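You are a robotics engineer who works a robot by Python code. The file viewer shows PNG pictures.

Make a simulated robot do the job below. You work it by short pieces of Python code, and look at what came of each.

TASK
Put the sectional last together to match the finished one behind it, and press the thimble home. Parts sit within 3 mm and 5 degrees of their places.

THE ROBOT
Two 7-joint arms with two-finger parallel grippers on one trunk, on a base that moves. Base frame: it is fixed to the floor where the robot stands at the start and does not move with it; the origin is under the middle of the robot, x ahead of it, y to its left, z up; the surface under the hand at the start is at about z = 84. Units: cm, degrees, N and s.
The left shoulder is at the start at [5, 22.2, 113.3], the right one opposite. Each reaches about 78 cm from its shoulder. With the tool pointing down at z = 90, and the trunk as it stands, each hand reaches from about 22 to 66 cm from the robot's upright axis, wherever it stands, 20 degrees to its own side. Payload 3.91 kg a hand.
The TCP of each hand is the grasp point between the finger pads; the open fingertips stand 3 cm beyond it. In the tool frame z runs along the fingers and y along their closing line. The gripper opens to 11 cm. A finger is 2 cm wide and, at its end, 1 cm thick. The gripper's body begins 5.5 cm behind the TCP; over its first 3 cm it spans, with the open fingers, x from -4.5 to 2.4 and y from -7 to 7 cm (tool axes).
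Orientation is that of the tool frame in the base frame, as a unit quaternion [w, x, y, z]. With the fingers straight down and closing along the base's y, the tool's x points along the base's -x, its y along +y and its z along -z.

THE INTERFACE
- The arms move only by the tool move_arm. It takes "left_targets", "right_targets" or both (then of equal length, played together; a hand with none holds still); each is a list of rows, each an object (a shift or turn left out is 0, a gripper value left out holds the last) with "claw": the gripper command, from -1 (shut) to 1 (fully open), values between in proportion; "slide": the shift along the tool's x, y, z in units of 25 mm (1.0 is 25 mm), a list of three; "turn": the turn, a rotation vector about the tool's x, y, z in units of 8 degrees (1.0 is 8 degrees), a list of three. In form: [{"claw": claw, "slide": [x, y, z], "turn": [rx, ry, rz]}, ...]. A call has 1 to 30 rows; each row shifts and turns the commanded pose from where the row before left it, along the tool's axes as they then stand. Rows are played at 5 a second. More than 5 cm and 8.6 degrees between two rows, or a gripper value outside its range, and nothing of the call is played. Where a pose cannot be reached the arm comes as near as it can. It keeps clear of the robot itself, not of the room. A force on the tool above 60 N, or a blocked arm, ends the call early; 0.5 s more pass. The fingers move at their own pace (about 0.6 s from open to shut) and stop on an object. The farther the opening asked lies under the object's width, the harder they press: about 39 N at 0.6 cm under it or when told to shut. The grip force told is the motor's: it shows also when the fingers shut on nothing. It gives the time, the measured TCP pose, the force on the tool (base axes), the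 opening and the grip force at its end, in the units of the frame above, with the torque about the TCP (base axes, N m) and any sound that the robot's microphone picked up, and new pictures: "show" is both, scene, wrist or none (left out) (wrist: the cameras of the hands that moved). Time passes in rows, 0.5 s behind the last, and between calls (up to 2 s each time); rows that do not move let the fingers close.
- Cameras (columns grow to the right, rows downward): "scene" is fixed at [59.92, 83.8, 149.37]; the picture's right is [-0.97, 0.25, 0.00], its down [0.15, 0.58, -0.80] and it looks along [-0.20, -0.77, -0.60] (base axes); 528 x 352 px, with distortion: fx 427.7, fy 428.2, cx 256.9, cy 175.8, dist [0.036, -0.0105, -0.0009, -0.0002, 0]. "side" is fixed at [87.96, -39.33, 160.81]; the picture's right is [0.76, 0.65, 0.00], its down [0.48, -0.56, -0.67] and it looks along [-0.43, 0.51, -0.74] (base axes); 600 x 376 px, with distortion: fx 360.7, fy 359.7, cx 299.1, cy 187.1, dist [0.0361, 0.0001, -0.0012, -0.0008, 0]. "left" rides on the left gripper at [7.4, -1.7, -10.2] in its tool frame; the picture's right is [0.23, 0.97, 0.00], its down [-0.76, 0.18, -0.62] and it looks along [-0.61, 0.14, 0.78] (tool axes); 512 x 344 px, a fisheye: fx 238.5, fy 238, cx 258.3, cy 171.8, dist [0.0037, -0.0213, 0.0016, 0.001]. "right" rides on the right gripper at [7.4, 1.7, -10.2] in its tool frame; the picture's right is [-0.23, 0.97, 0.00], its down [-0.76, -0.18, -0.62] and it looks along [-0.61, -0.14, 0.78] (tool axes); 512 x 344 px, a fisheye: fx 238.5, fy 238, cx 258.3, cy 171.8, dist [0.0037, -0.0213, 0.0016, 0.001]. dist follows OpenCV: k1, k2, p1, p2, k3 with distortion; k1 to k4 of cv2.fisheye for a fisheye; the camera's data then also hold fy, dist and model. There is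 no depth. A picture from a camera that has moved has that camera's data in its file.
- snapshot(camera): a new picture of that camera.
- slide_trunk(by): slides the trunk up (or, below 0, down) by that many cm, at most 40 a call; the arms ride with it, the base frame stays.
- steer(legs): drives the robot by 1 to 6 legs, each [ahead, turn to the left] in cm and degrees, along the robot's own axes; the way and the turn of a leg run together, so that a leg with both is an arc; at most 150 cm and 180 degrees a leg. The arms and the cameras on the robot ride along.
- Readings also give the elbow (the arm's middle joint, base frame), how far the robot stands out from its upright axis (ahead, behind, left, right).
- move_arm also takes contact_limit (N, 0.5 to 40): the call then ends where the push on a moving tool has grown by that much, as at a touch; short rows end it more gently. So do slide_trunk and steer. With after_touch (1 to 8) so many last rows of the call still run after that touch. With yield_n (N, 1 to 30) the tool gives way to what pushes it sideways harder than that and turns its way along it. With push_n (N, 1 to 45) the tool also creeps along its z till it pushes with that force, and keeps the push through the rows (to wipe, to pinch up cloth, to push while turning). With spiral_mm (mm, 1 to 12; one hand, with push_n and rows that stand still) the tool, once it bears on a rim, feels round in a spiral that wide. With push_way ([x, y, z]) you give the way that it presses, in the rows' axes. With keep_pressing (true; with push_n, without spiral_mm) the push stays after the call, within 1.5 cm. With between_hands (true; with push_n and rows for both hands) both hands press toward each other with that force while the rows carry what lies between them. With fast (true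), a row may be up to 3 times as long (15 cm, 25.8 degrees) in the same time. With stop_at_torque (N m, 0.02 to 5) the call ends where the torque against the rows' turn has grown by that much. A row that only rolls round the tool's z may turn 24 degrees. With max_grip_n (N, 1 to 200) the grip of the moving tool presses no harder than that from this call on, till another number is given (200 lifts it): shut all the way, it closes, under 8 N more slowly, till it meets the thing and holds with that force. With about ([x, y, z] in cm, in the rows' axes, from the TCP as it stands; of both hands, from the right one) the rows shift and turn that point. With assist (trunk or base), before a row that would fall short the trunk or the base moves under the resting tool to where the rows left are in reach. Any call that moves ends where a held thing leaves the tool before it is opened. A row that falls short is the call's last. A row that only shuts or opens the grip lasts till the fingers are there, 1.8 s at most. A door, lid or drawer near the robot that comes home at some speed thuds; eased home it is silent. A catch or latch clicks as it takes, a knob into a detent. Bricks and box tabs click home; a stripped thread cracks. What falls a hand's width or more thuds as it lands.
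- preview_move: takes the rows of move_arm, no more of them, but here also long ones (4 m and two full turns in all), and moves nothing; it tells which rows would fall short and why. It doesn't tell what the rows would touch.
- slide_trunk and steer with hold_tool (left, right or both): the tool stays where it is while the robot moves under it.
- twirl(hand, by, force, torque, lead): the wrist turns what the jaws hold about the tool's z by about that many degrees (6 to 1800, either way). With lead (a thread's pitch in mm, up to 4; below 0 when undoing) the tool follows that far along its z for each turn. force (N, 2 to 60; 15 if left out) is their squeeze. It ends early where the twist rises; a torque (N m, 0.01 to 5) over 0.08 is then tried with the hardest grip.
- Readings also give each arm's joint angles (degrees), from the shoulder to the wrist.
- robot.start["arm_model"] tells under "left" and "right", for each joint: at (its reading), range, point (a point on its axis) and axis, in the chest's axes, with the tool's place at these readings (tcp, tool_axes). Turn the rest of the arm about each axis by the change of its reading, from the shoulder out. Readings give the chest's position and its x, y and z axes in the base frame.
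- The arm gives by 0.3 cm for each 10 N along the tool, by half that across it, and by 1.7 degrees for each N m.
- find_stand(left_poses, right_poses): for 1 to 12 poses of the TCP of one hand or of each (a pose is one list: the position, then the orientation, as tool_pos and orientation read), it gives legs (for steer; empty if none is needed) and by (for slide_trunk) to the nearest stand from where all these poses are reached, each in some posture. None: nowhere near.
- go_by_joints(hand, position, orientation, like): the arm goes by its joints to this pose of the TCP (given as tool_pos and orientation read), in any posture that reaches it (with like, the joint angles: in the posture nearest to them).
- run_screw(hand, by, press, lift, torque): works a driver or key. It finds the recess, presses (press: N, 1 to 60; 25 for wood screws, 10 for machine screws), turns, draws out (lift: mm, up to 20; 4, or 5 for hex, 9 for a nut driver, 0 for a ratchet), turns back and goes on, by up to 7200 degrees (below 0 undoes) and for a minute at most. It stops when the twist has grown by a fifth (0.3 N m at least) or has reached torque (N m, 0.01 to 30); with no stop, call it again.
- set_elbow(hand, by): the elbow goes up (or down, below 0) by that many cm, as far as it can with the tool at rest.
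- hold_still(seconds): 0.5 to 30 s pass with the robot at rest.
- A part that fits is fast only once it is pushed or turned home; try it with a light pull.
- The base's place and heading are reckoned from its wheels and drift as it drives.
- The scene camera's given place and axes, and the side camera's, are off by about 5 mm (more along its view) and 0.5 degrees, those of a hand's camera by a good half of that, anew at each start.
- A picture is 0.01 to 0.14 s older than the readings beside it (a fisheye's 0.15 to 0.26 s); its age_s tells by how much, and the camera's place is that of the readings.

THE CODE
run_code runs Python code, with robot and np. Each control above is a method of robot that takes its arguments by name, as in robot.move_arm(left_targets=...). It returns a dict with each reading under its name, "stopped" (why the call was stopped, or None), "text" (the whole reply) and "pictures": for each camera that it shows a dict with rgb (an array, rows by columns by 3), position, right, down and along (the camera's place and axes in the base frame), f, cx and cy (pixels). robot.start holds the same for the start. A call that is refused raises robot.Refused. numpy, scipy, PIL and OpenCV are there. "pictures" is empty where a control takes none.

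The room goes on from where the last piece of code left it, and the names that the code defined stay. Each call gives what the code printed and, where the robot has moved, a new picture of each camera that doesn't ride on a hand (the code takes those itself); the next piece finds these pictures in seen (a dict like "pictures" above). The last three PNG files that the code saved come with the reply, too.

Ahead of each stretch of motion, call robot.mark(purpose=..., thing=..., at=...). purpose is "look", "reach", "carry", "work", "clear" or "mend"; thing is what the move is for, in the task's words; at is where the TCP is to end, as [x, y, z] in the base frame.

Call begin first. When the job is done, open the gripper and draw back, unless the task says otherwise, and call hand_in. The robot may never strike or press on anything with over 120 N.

Request:
begin()

```text
The code runs in /workdir/runs/start0.
time: 0.0
left_tool_pos: [31.33, 13.62, 114.66]
left_orientation: [0.0, 0.0, 1.0, -0.001]
left_ft_force: [-0.2, 0.1, -0.5]
left_torque: [-0.02, 0.02, 0.03]
left_gripper_width: 11.01
left_finger_force: 0.1
left_joint angles: [105.1, 38.3, -63.5, 116.2, -61.0, 115.2, -92.4]
left_elbow: [28.32, 39.27, 120.47]
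right_tool_pos: [38.02, -13.34, 115.01]
right_orientation: [0.0, 0.001, 1.0, 0.0]
right_ft_force: [0.5, 0.1, 0.1]
right_torque: [-0.02, 0.01, 0.02]
right_gripper_width: 10.98
right_finger_force: 0.1
right_joint angles: [106.5, 34.7, -70.1, 101.7, -68.9, 114.9, -105.7]
right_elbow: [29.18, -37.57, 121.11]
trunk travel left (down, up): [-37.5, 10.7]
robot x, y, heading: [0.28, 0.16, -0.2]
stands out: [42.6, 29.3, 46.1, 44.4]
chest position: [-0.01, 0.08, 113.32]
chest axes: [[1.0, 0.0, 0.0], [0.0, 1.0, 0.0], [0.0, 0.0, 1.0]]
at 0 s; pictures: scene, side
```

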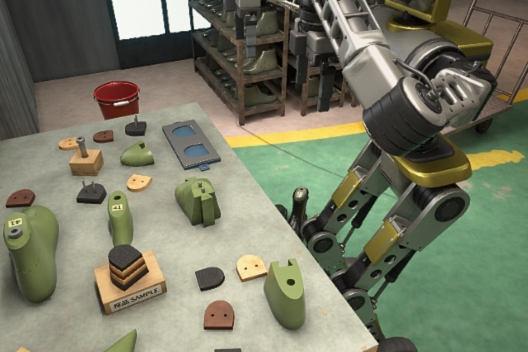

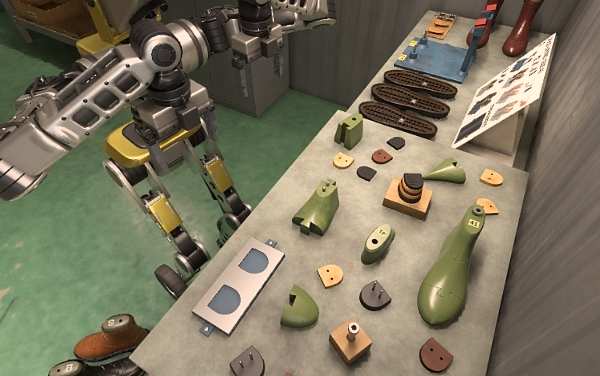

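```python
from PIL import Image
import cv2
print(robot.start.keys())
for k,v in robot.start['pictures'].items():
    print(k, {a:(b if a!='rgb' else b.shape) for a,b in v.items()})
def save(name, rgb, s=1, box=None):
    im=Image.fromarray(np.asarray(rgb).astype(np.uint8))
    if box: im=im.crop(box)
    im=im.resize((int(im.width*s),int(im.height*s)),Image.LANCZOS)
    im.save(name)
P0=robot.start['pictures']
save('a.png',P0['scene']['rgb'],4,(0,80,340,352))
save('b.png',P0['side']['rgb'],4,(180,90,530,376))
print(robot.start['arm_model'])
r=robot.snapshot(camera='left')
print(r.keys())
r2=robot.snapshot(camera='right')
```

```text
dict_keys(['stopped', 'text', 'time', 'left_tool_pos', 'left_orientation', 'left_ft_force', 'left_torque', 'left_gripper_width', 'left_finger_force', 'left_joint angles', 'left_elbow', 'right_tool_pos', 'right_orientation', 'right_ft_force', 'right_torque', 'right_gripper_width', 'right_finger_force', 'right_joint angles', 'right_elbow', 'trunk travel left (down, up)', 'robot x, y, heading', 'stands out', 'chest position', 'chest axes', 'pictures', 'arm_model'])
scene {'position': array([ 59.92,  83.8 , 149.37]), 'right': array([-0.9687,  0.2481,  0.    ]), 'down': array([ 0.1498,  0.585 , -0.7971]), 'along': array([-0.1978, -0.7721, -0.6039]), 'f': 427.7, 'cx': 256.9, 'cy': 175.8, 'fy': 428.2, 'dist': array([ 0.036 , -0.0105, -0.0009, -0.0002,  0.    ]), 'model': 'radial', 'age_s': 0.11, 'rgb': (352, 528, 3)}
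right {'position': array([ 30.83, -11.47, 125.45]), 'right': array([2.282e-01, 9.737e-01, 4.000e-04]), 'down': array([ 0.7614, -0.1787,  0.6231]), 'along': array([ 0.6067, -0.1419, -0.7821]), 'f': 238.5, 'cx': 258.3, 'cy': 171.8, 'fy': 238.0, 'dist': array([ 0.0037, -0.0213,  0.0016,  0.001 ]), 'model': 'fisheye', 'age_s': 0.203, 'rgb': (344, 512, 3)}
left {'position': array([ 24.03,  11.77, 124.89]), 'right': array([-0.2302,  0.9732, -0.0014]), 'down': array([0.7617, 0.181 , 0.622 ]), 'along': array([ 0.6056,  0.1421, -0.7829]), 'f': 238.5, 'cx': 258.3, 'cy': 171.8, 'fy': 238.0, 'dist': array([ 0.0037, -0.0213,  0.0016,  0.001 ]), 'model': 'fisheye', 'age_s': 0.194, 'rgb': (344, 512, 3)}
side {'position': array([ 87.96, -39.33, 160.81]), 'right': array([0.7604, 0.6495, 0.    ]), 'down': array([ 0.4823, -0.5646, -0.6698]), 'along': array([-0.435 ,  0.5093, -0.7426]), 'f': 360.7, 'cx': 299.1, 'cy': 187.1, 'fy': 359.7, 'dist': array([ 0.0361,  0.0001, -0.0012, -0.0008,  0.    ]), 'model': 'radial', 'age_s': 0.115, 'rgb': (376, 600, 3)}
{'left': {'at': [105.13, 38.27, -63.46, 116.2, -61.05, 115.16, -92.44], 'range': [[-66.0, 170.0], [-23.0, 147.0], [-147.0, 147.0], [2.0, 144.0], [-164.0, 164.0], [-115.0, 115.0], [-172.0, 172.0]], 'point': [[5.0, 15.78, 0.0], [5.0, 22.22, 0.0], [11.77, 27.75, 1.83], [28.39, 39.25, 7.25], [30.5, 31.42, 12.05], [31.29, 13.72, 20.4], [31.3, 13.71, 14.9]], 'axis': [[0.0, -1.0, 0.0], [-0.261, 0.0, 0.9653], [-0.7578, -0.6194, -0.2049], [0.5007, -0.3508, -0.7914], [-0.0408, 0.9036, -0.4263], [0.999, 0.0452, 0.0003], [-0.0003, 0.0013, 1.0]], 'slides': [False, False, False, False, False, False, False], 'tcp': [31.3, 13.7, 1.4], 'tool_axes': [[-1.0, -0.0026, -0.0003], [-0.0026, 1.0, -0.0013], [0.0003, -0.0013, -1.0]]}, 'right': {'at': [106.52, 34.69,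 -70.07, 101.73, -68.87, 114.89, -105.72], 'range': [[-66.0, 170.0], [-23.0, 147.0], [-147.0, 147.0], [2.0, 144.0], [-164.0, 164.0], [-115.0, 115.0], [-172.0, 172.0]], 'point': [[5.0, -15.78, 0.0], [5.0, -22.22, 0.0], [12.04, -27.31, 2.09], [29.29, -37.62, 7.92], [33.28, -30.37, 12.45], [38.12, -13.29, 20.71], [38.12, -13.28, 15.21]], 'axis': [[0.0, -1.0, 0.0], [0.2844, 0.0, -0.9587], [0.7883, -0.5691, 0.2338], [-0.4534, -0.2803, 0.8461], [0.2471, 0.8725, 0.4215], [-0.9623, 0.2722, 0.0006], [-0.0004, 0.0008, -1.0]], 'slides': [False, False, False, False, False, False, False], 'tcp': [38.11, -13.27, 1.71], 'tool_axes': [[-1.0, 0.0013, 0.0004], [0.0013, 1.0, 0.0008], [-0.0004, 0.0008, -1.0]]}}
dict_keys(['stopped', 'text', 'taken', 'pictures'])
at 0 s; pictures: a.png, b.png
```

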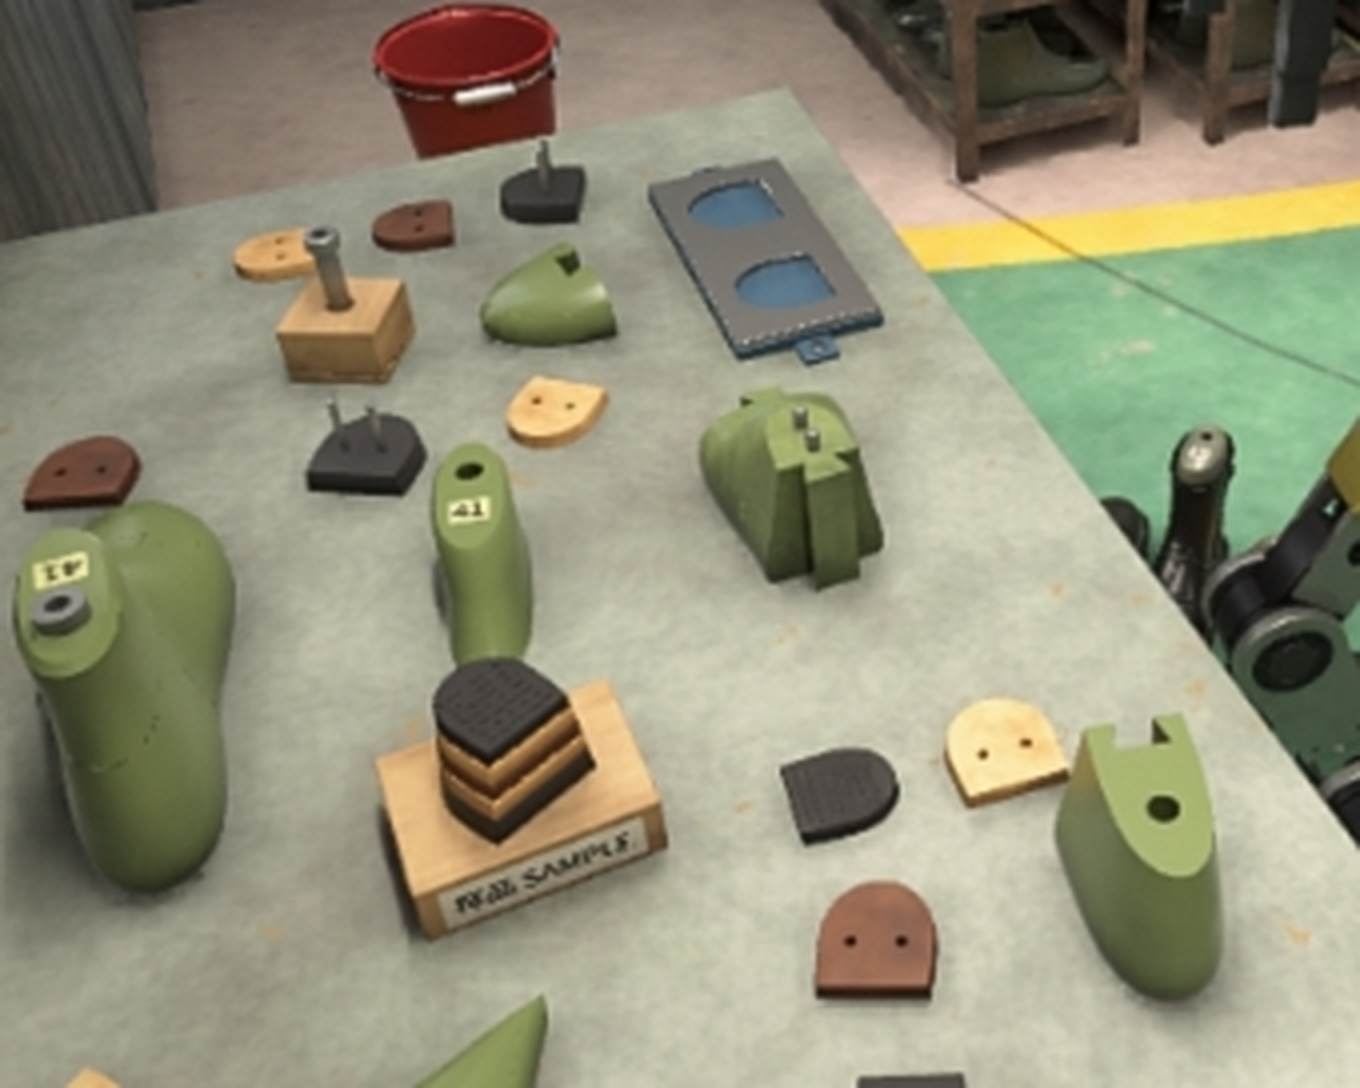

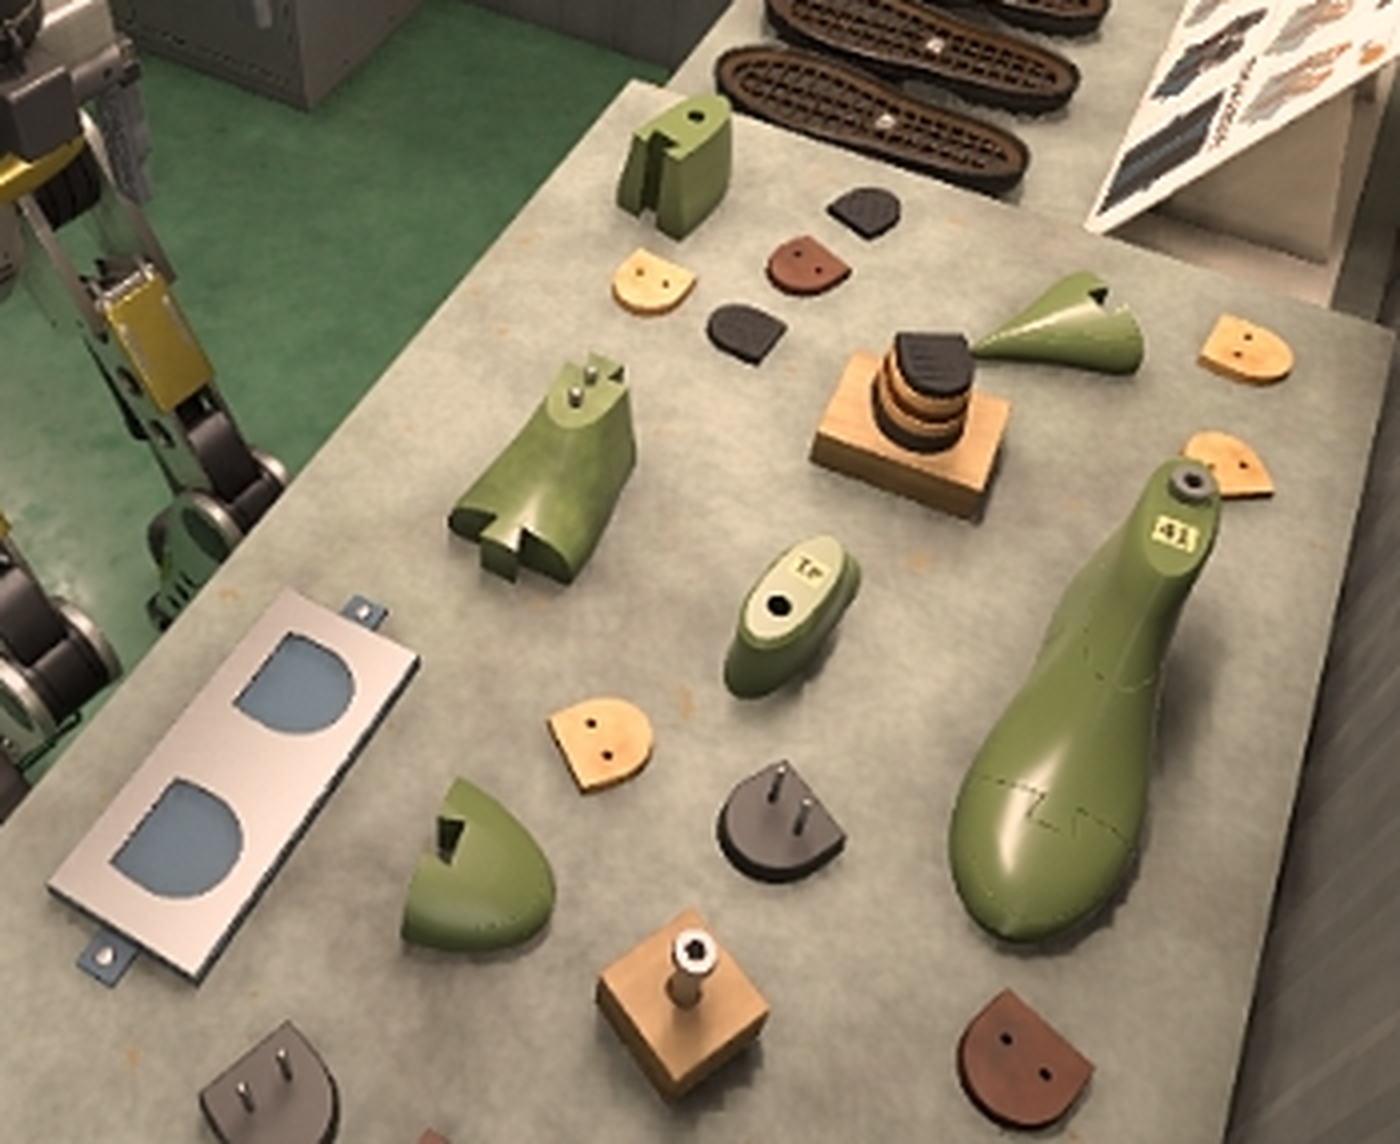

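```python
save('a.png',P0['left']['rgb'],3)
save('b.png',P0['right']['rgb'],3)
save('c.png',P0['scene']['rgb'],3)
```

```text
at 0 s; pictures: a.png, b.png, c.png
```

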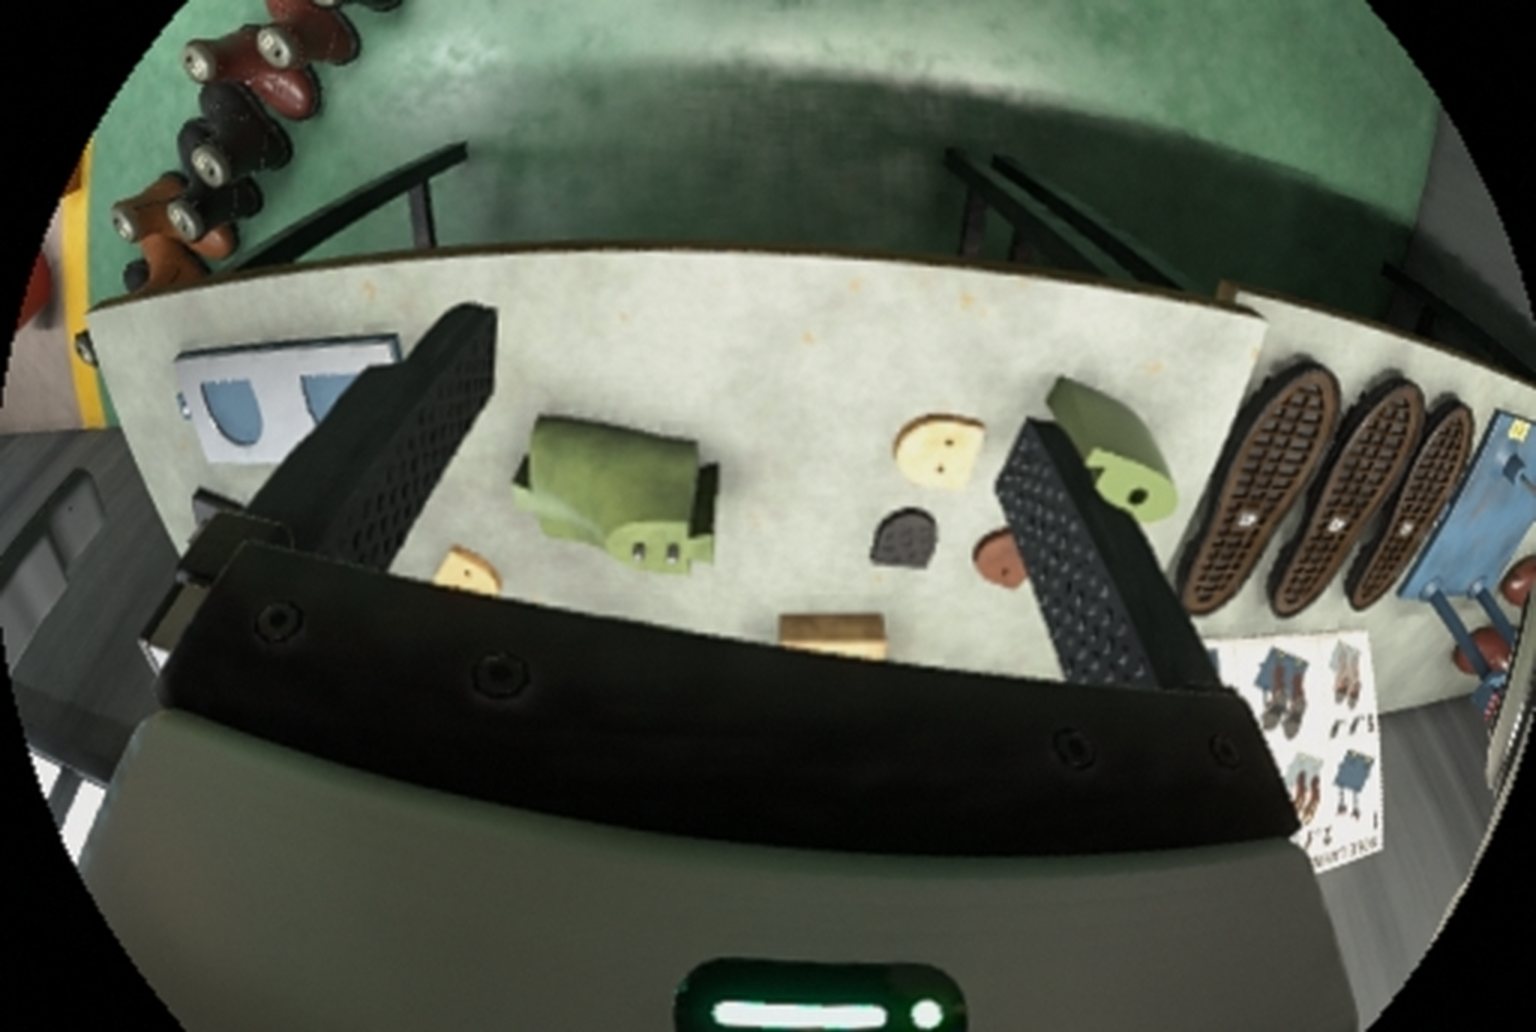

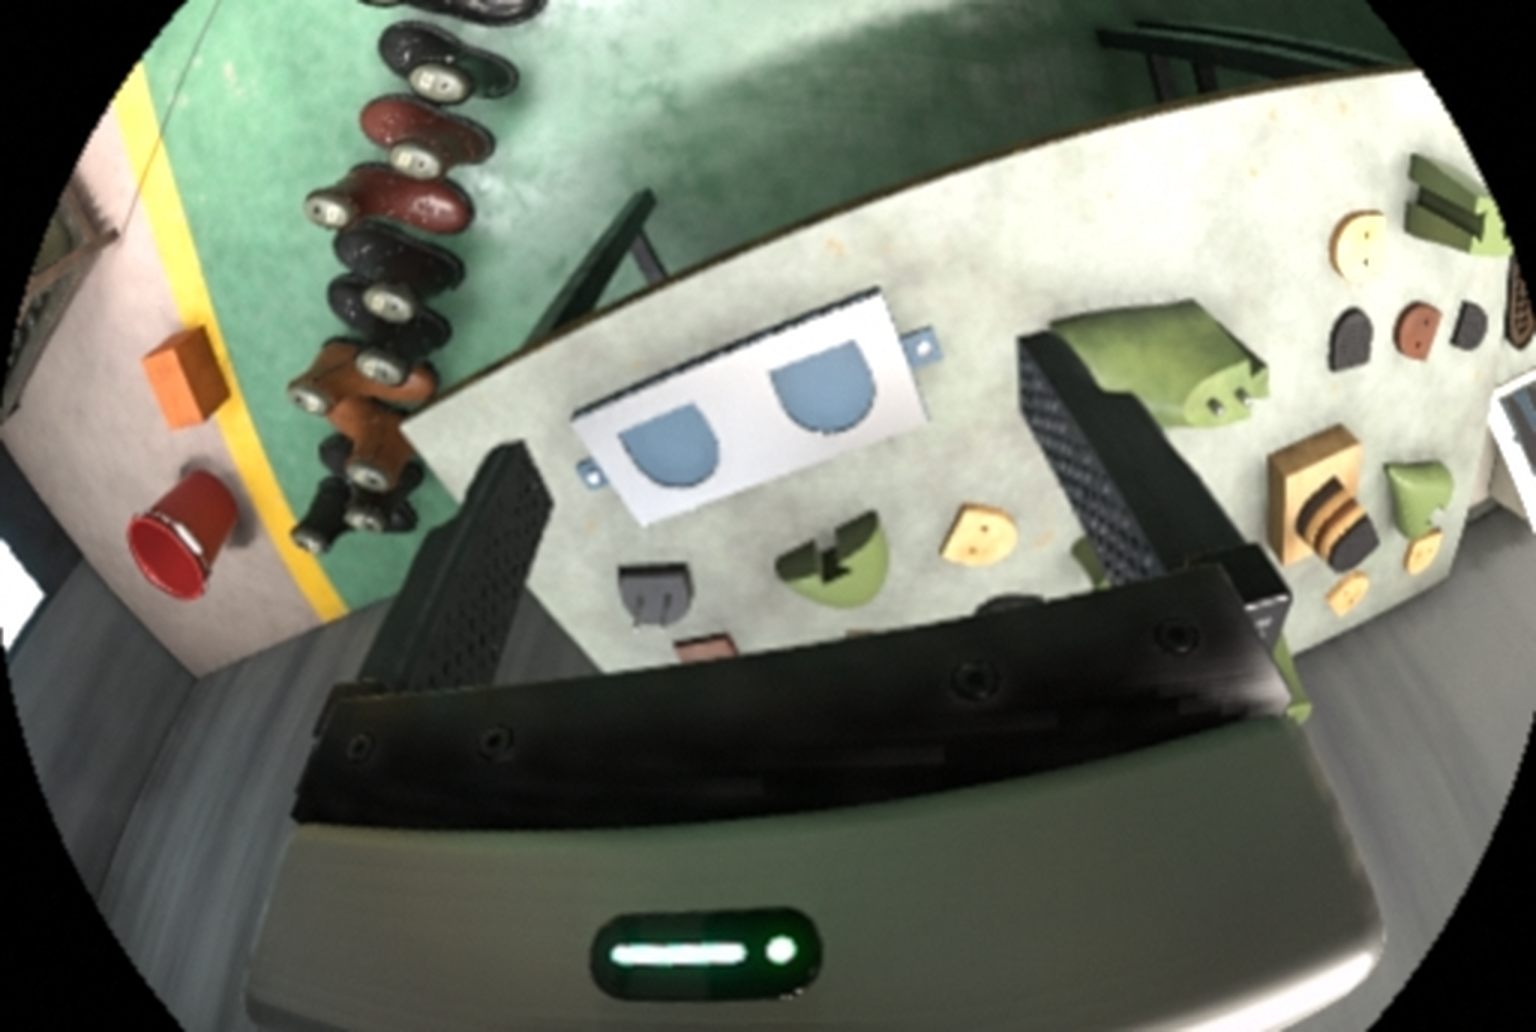

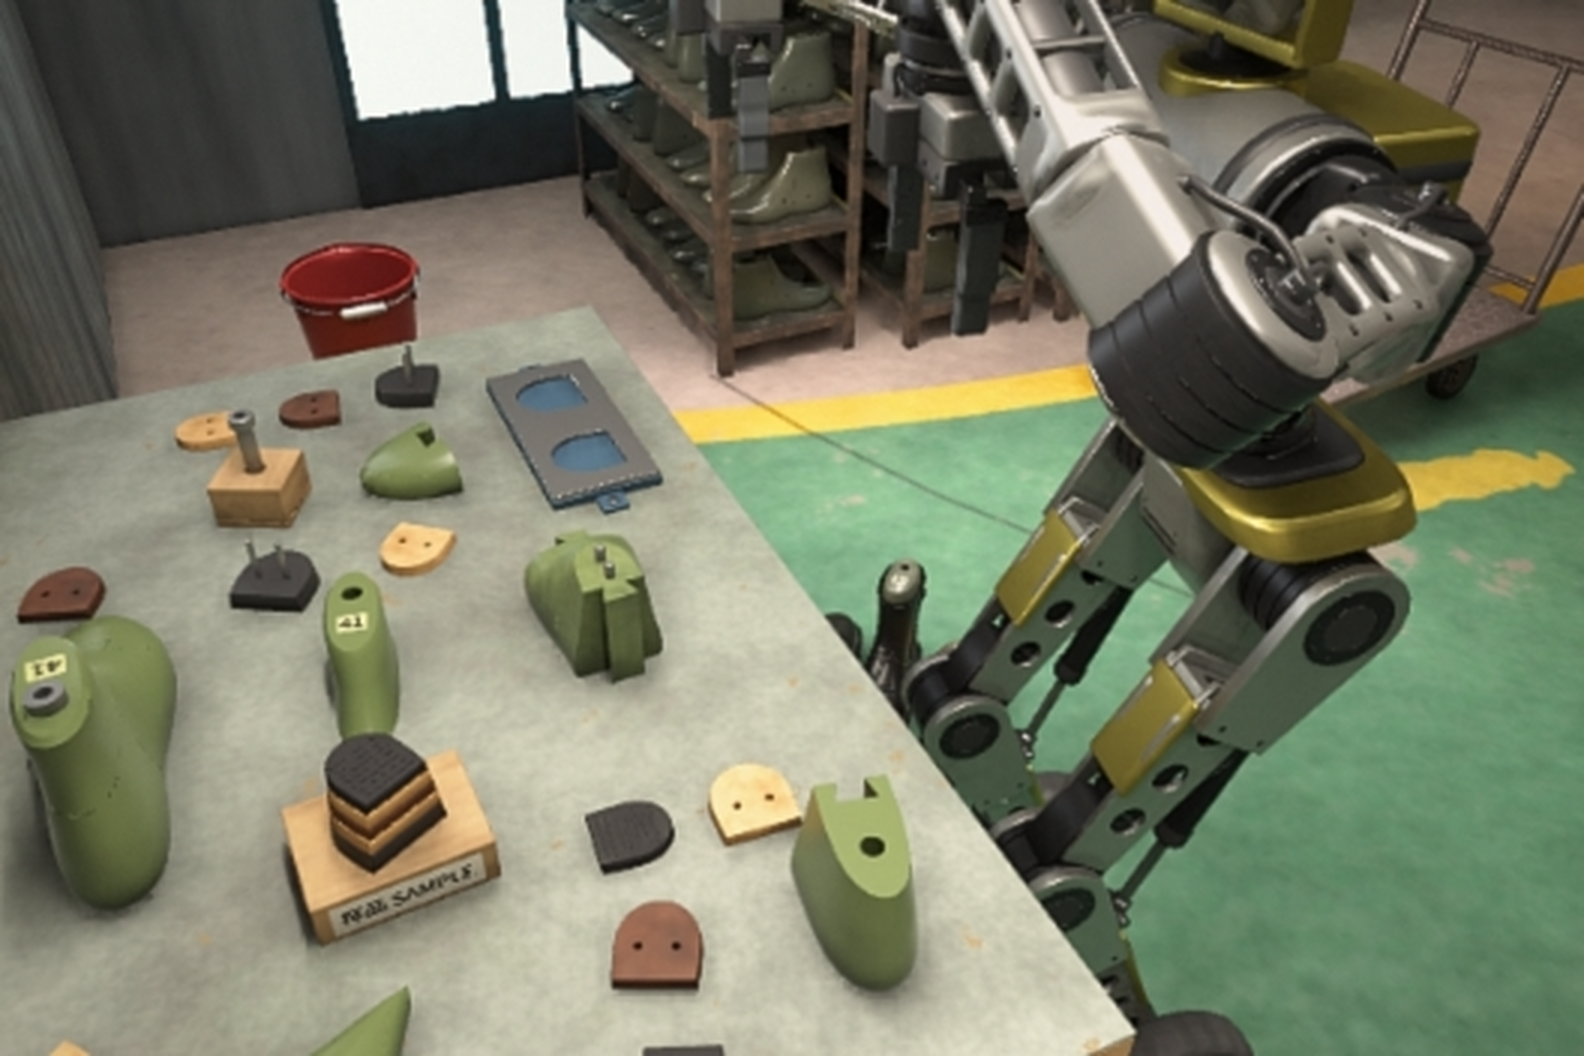

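```python
from scipy.spatial.transform import Rotation as Rot
from scipy.optimize import least_squares
from PIL import ImageDraw
def camR(c): return np.array([c['right'],c['down'],c['along']],float)
def proj(c,P):
    P=np.atleast_2d(np.array(P,float)); R=camR(c)
    q=(P-c['position'])@R.T
    x=q[:,0]/q[:,2]; y=q[:,1]/q[:,2]; d=c['dist']
    if c['model']=='fisheye':
        rr=np.hypot(q[:,0],q[:,1]); th=np.arctan2(rr,q[:,2])
        td=th*(1+d[0]*th**2+d[1]*th**4+d[2]*th**6+d[3]*th**8)
        xd=td*q[:,0]/np.maximum(rr,1e-9); yd=td*q[:,1]/np.maximum(rr,1e-9)
    else:
        r2=x*x+y*y; k=1+d[0]*r2+d[1]*r2**2+d[4]*r2**3
        xd=x*k+2*d[2]*x*y+d[3]*(r2+2*x*x); yd=y*k+d[2]*(r2+2*y*y)+2*d[3]*x*y
    return np.stack([c['f']*xd+c['cx'],c['fy']*yd+c['cy']],1)
def ray(c,uv):
    K=np.array([[c['f'],0,c['cx']],[0,c['fy'],c['cy']],[0,0,1.]])
    p=np.array(uv,float).reshape(-1,1,2)
    if c['model']=='fisheye': n=cv2.fisheye.undistortPoints(p,K,np.array(c['dist'],float))
    else: n=cv2.undistortPoints(p,K,np.array(c['dist'],float))
    n=n.reshape(-1,2); v=np.c_[n,np.ones(len(n))]@camR(c)
    v/=np.linalg.norm(v,axis=1)[:,None]
    return v[0] if np.ndim(uv)==1 else v
def onz(c,uv,z):
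    v=ray(c,uv); 
    if v.ndim==1: return c['position']+v*(z-c['position'][2])/v[2]
    return c['position']+v*((z-c['position'][2])/v[:,2])[:,None]
def tri(obs):
    A=np.zeros((3,3));b=np.zeros(3)
    for c,uv in obs:
        v=ray(c,uv);M=np.eye(3)-np.outer(v,v);A+=M;b+=M@c['position']
    p=np.linalg.solve(A,b)
    return p,[np.round(proj(c,p)[0]-uv,1) for c,uv in obs]
def zoom(c,box,s,pts=None,lines=None,grid=10,gain=1.0,gamma=1.0):
    rgb=c['rgb'] if isinstance(c,dict) else c
    a=np.clip((np.asarray(rgb,float)/255*gain),0,1)**gamma*255
    im=Image.fromarray(a.astype(np.uint8)).crop(box)
    im=im.resize((im.width*s,im.height*s),Image.BICUBIC)
    d=ImageDraw.Draw(im)
    f=lambda p:((p[0]-box[0]+.5)*s-.5,(p[1]-box[1]+.5)*s-.5)
    if grid:
        for u in range((box[0]//grid+1)*grid,box[2],grid):
            x=f((u,0))[0]; d.line([(x,0),(x,8)],fill=(255,0,0)); d.text((x+2,8),str(u),fill=(255,0,0))
            for v in range((box[1]//grid+1)*grid,box[3],grid):
                y=f((0,v))[1]; d.line([(x-2,y),(x+2,y)],fill=(255,0,0)); d.line([(x,y-2),(x,y+2)],fill=(255,0,0))
        for v in range((box[1]//grid+1)*grid,box[3],grid):
            y=f((0,v))[1]; d.line([(0,y),(8,y)],fill=(255,0,0)); d.text((10,y-5),str(v),fill=(255,0,0))
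    if pts is not None:
        for p in pts:
            x,y=f(p); d.ellipse([x-3,y-3,x+3,y+3],outline=(0,255,255))
    if lines is not None:
        for L in lines:
            d.line([f(p) for p in L],fill=(255,0,255),width=1)
    return im
def hcat(ims):
    W=sum(i.width for i in ims);H=max(i.height for i in ims);o=Image.new('RGB',(W,H));x=0
    for i in ims:o.paste(i,(x,0));x+=i.width
    return o
print(np.abs(r['pictures']['left']['rgb'].astype(int)-P0['left']['rgb']).mean())
hcat([zoom(P0['scene'],(168,168,228,233),12),zoom(P0['side'],(285,172,347,242),12)]).save('a.png')
hcat([zoom(P0['left'],(165,130,245,198),10),zoom(P0['right'],(345,92,430,150),9)]).save('b.png')
hcat([zoom(P0['scene'],(0,200,65,308),9),zoom(P0['side'],(410,190,495,330),8)]).save('c.png')
```

```text
3.2115885416666665
at 0 s; pictures: a.png, b.png, c.png
```

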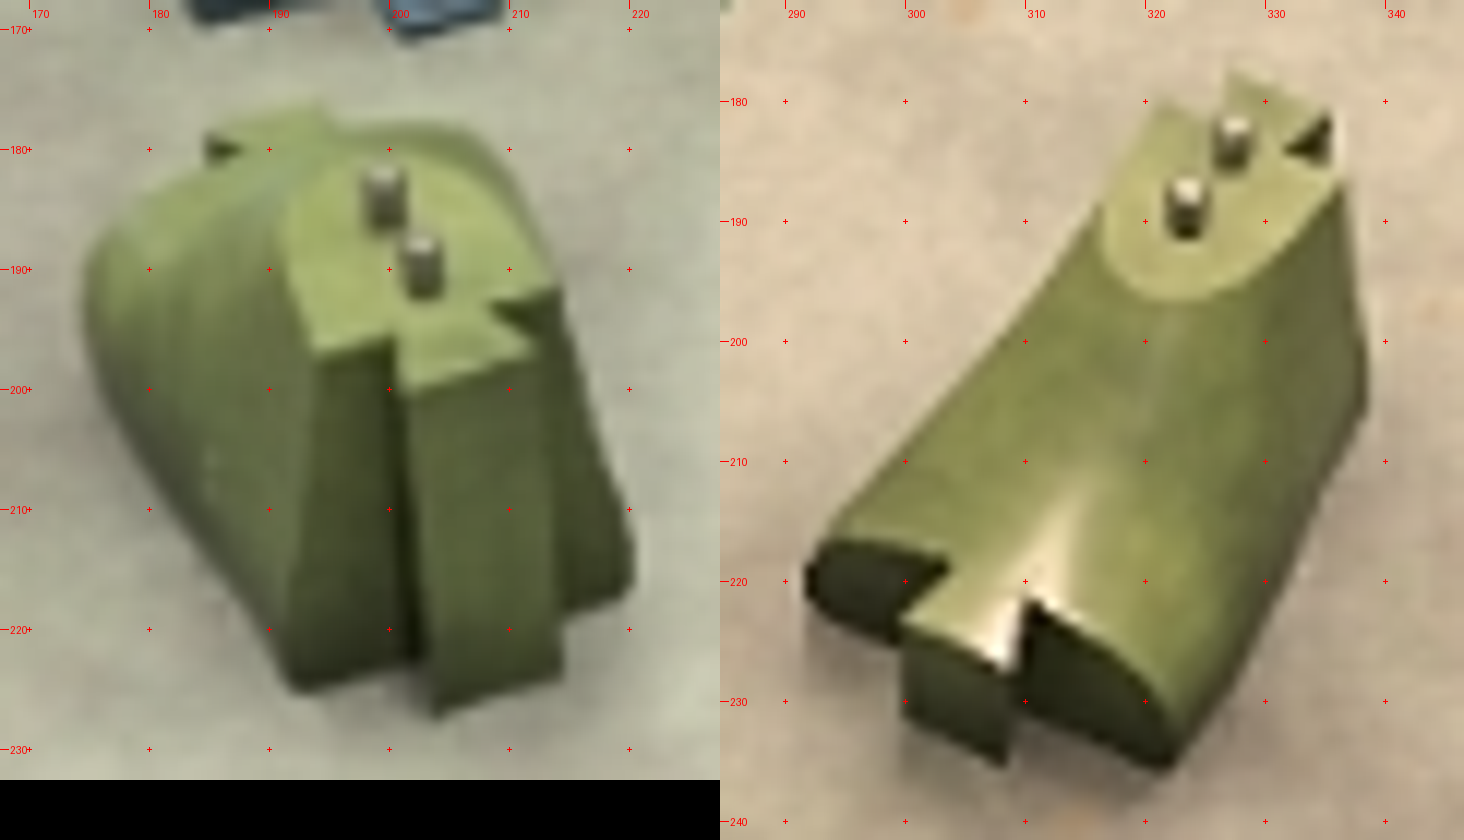

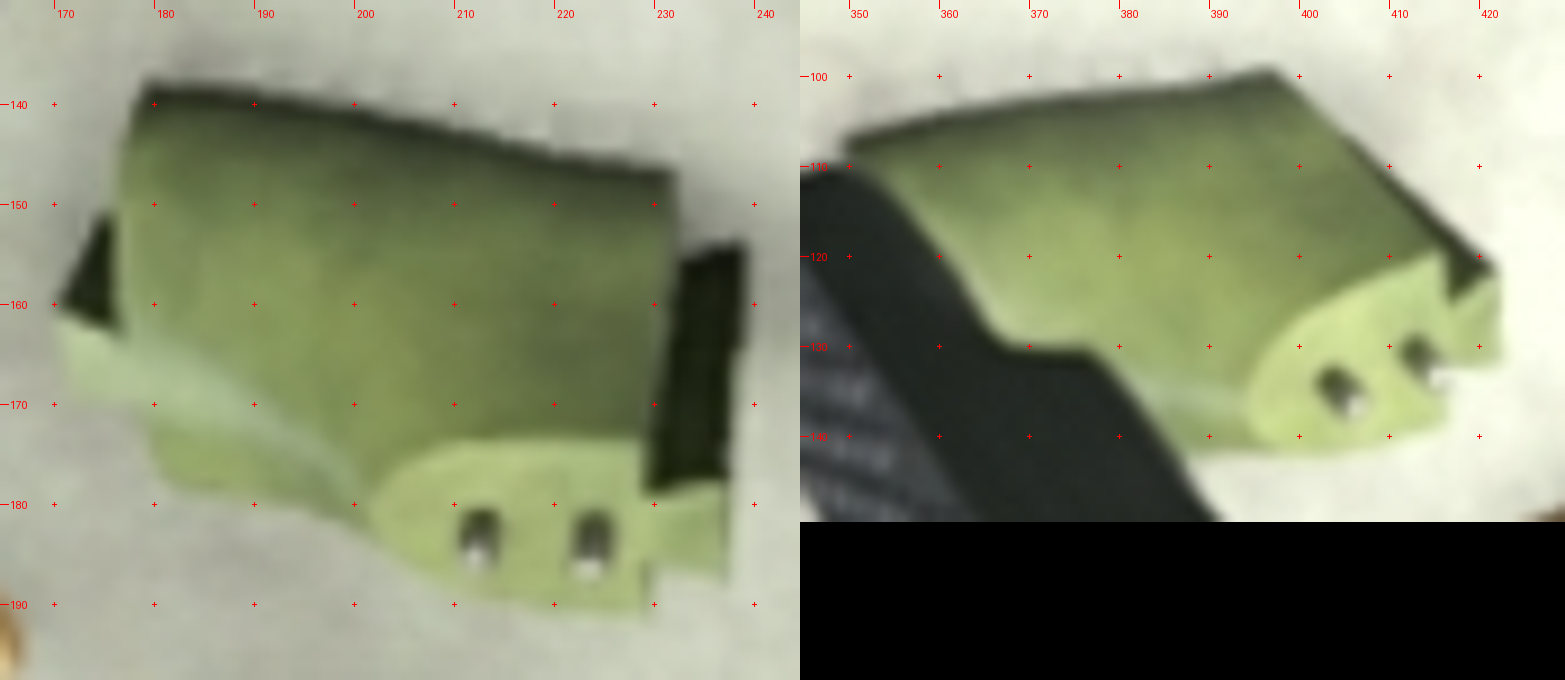

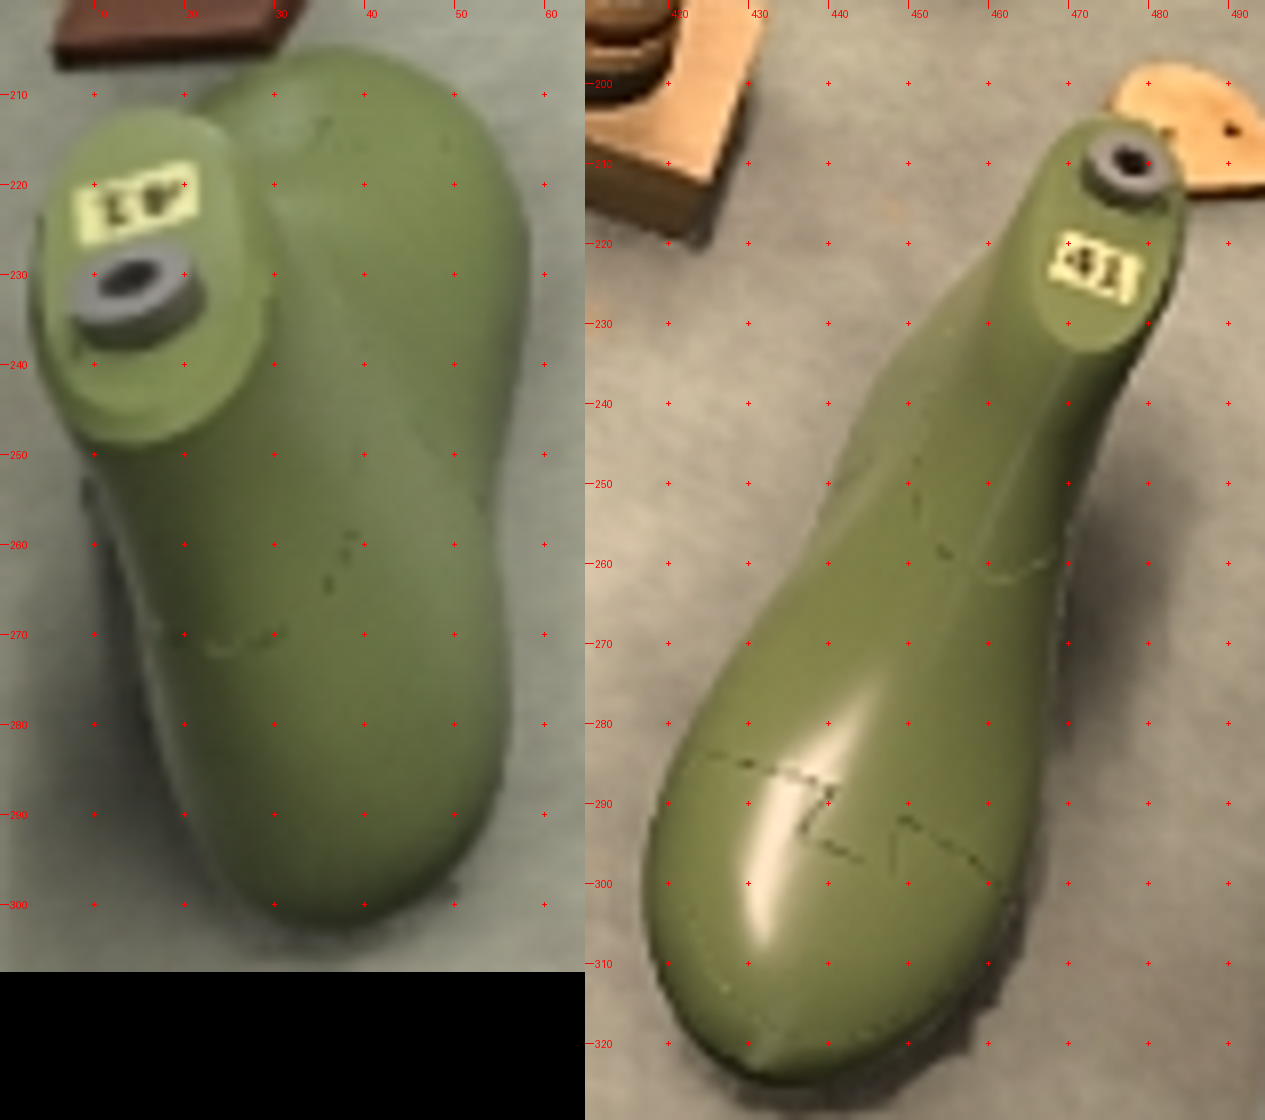

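```python
def snap(cam,n=4):
    ps=[robot.snapshot(camera=cam)['pictures'][cam] for i in range(n)]
    c=dict(ps[-1]); c['rgb']=np.mean([p['rgb'].astype(float) for p in ps],0)
    return c
S0={k:snap(k,6) for k in ['scene','side','left','right']}
for k in S0: print(k,S0[k]['position'],P0[k]['position'])
hcat([zoom(S0['scene'],(258,250,312,335),10),zoom(S0['side'],(328,108,370,154),12),zoom(S0['left'],(342,118,398,180),9)]).save('a.png')
hcat([zoom(S0['scene'],(114,134,160,172),11),zoom(S0['side'],(274,278,324,334),11),zoom(S0['right'],(252,164,304,208),10)]).save('b.png')
hcat([zoom(S0['scene'],(100,184,140,252),11),zoom(S0['side'],(355,218,400,270),13),zoom(S0['right'],(462,44,512,94),10)]).save('c.png')
```

```text
scene [ 59.92  83.8  149.37] [ 59.92  83.8  149.37]
side [ 87.96 -39.33 160.81] [ 87.96 -39.33 160.81]
left [ 24.03  11.77 124.89] [ 24.03  11.77 124.89]
right [ 30.83 -11.47 125.45] [ 30.83 -11.47 125.45]
at 0 s; pictures: a.png, b.png, c.png
```

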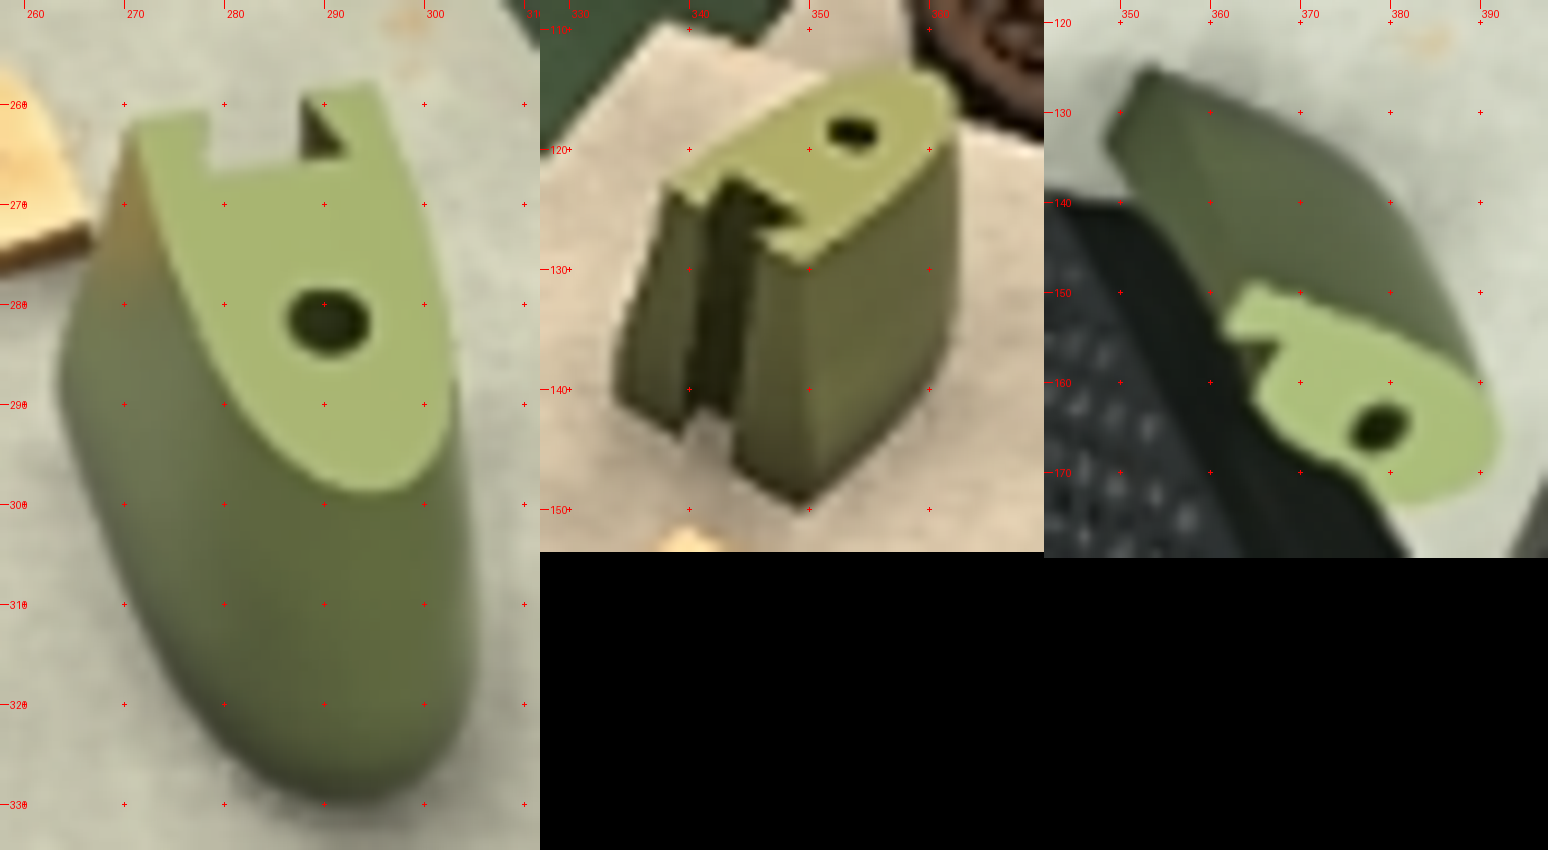

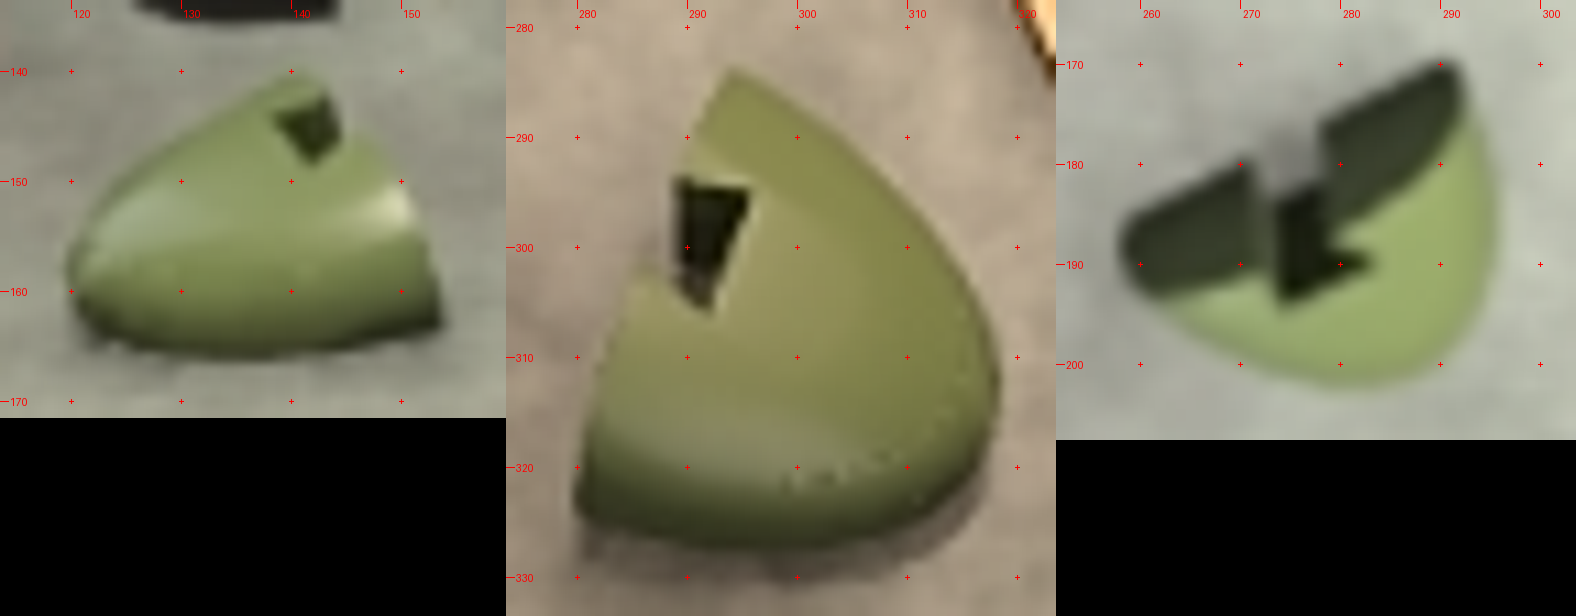

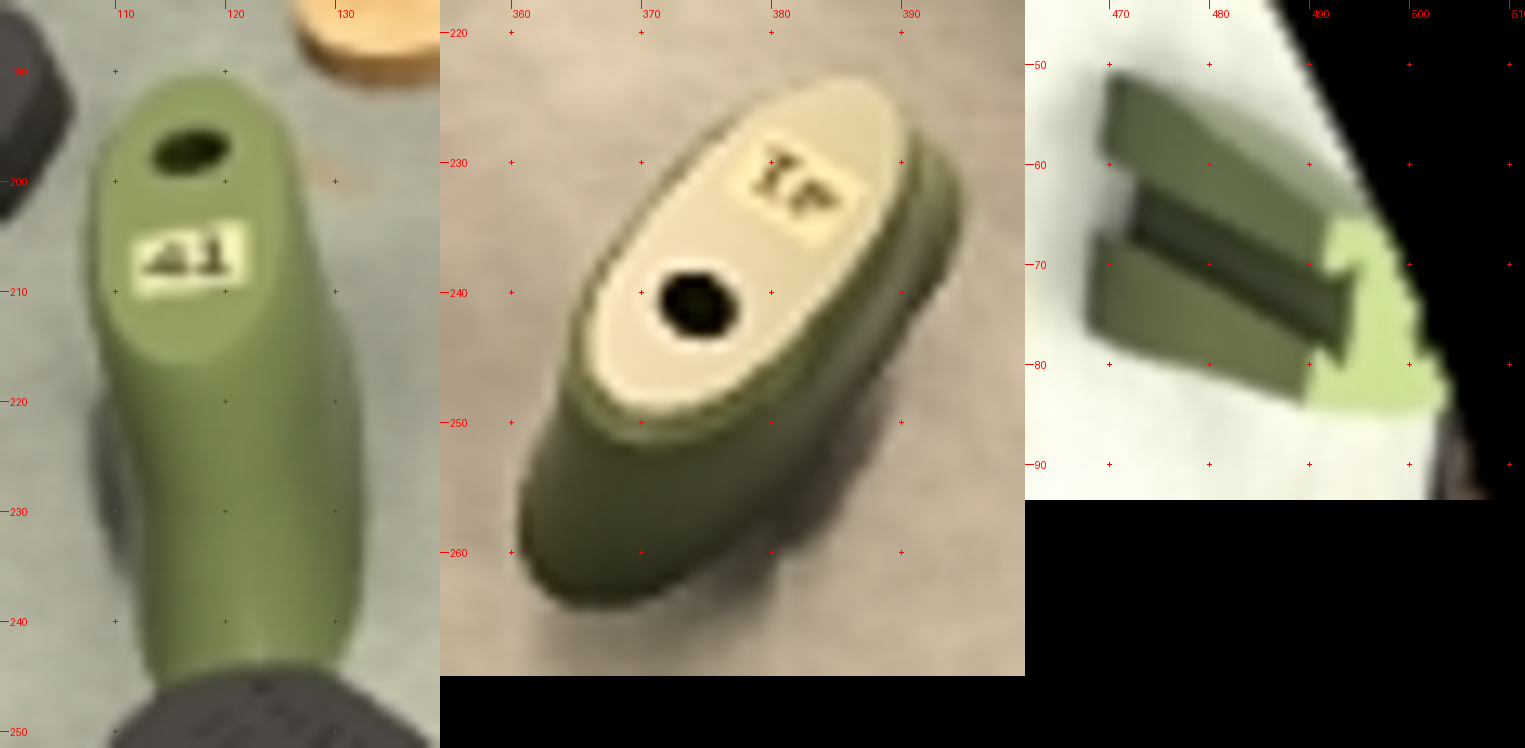

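```python
hcat([zoom(S0['scene'],(55,108,155,210),8),zoom(S0['side'],(225,310,370,376),6)]).save('a.png')
hcat([zoom(S0['scene'],(190,245,275,340),8),zoom(S0['side'],(328,130,412,185),10)]).save('b.png')
hcat([zoom(S0['left'],(280,130,350,200),10),zoom(S0['right'],(436,62,502,130),10)]).save('c.png')
```

```text
at 0 s; pictures: a.png, b.png, c.png
```

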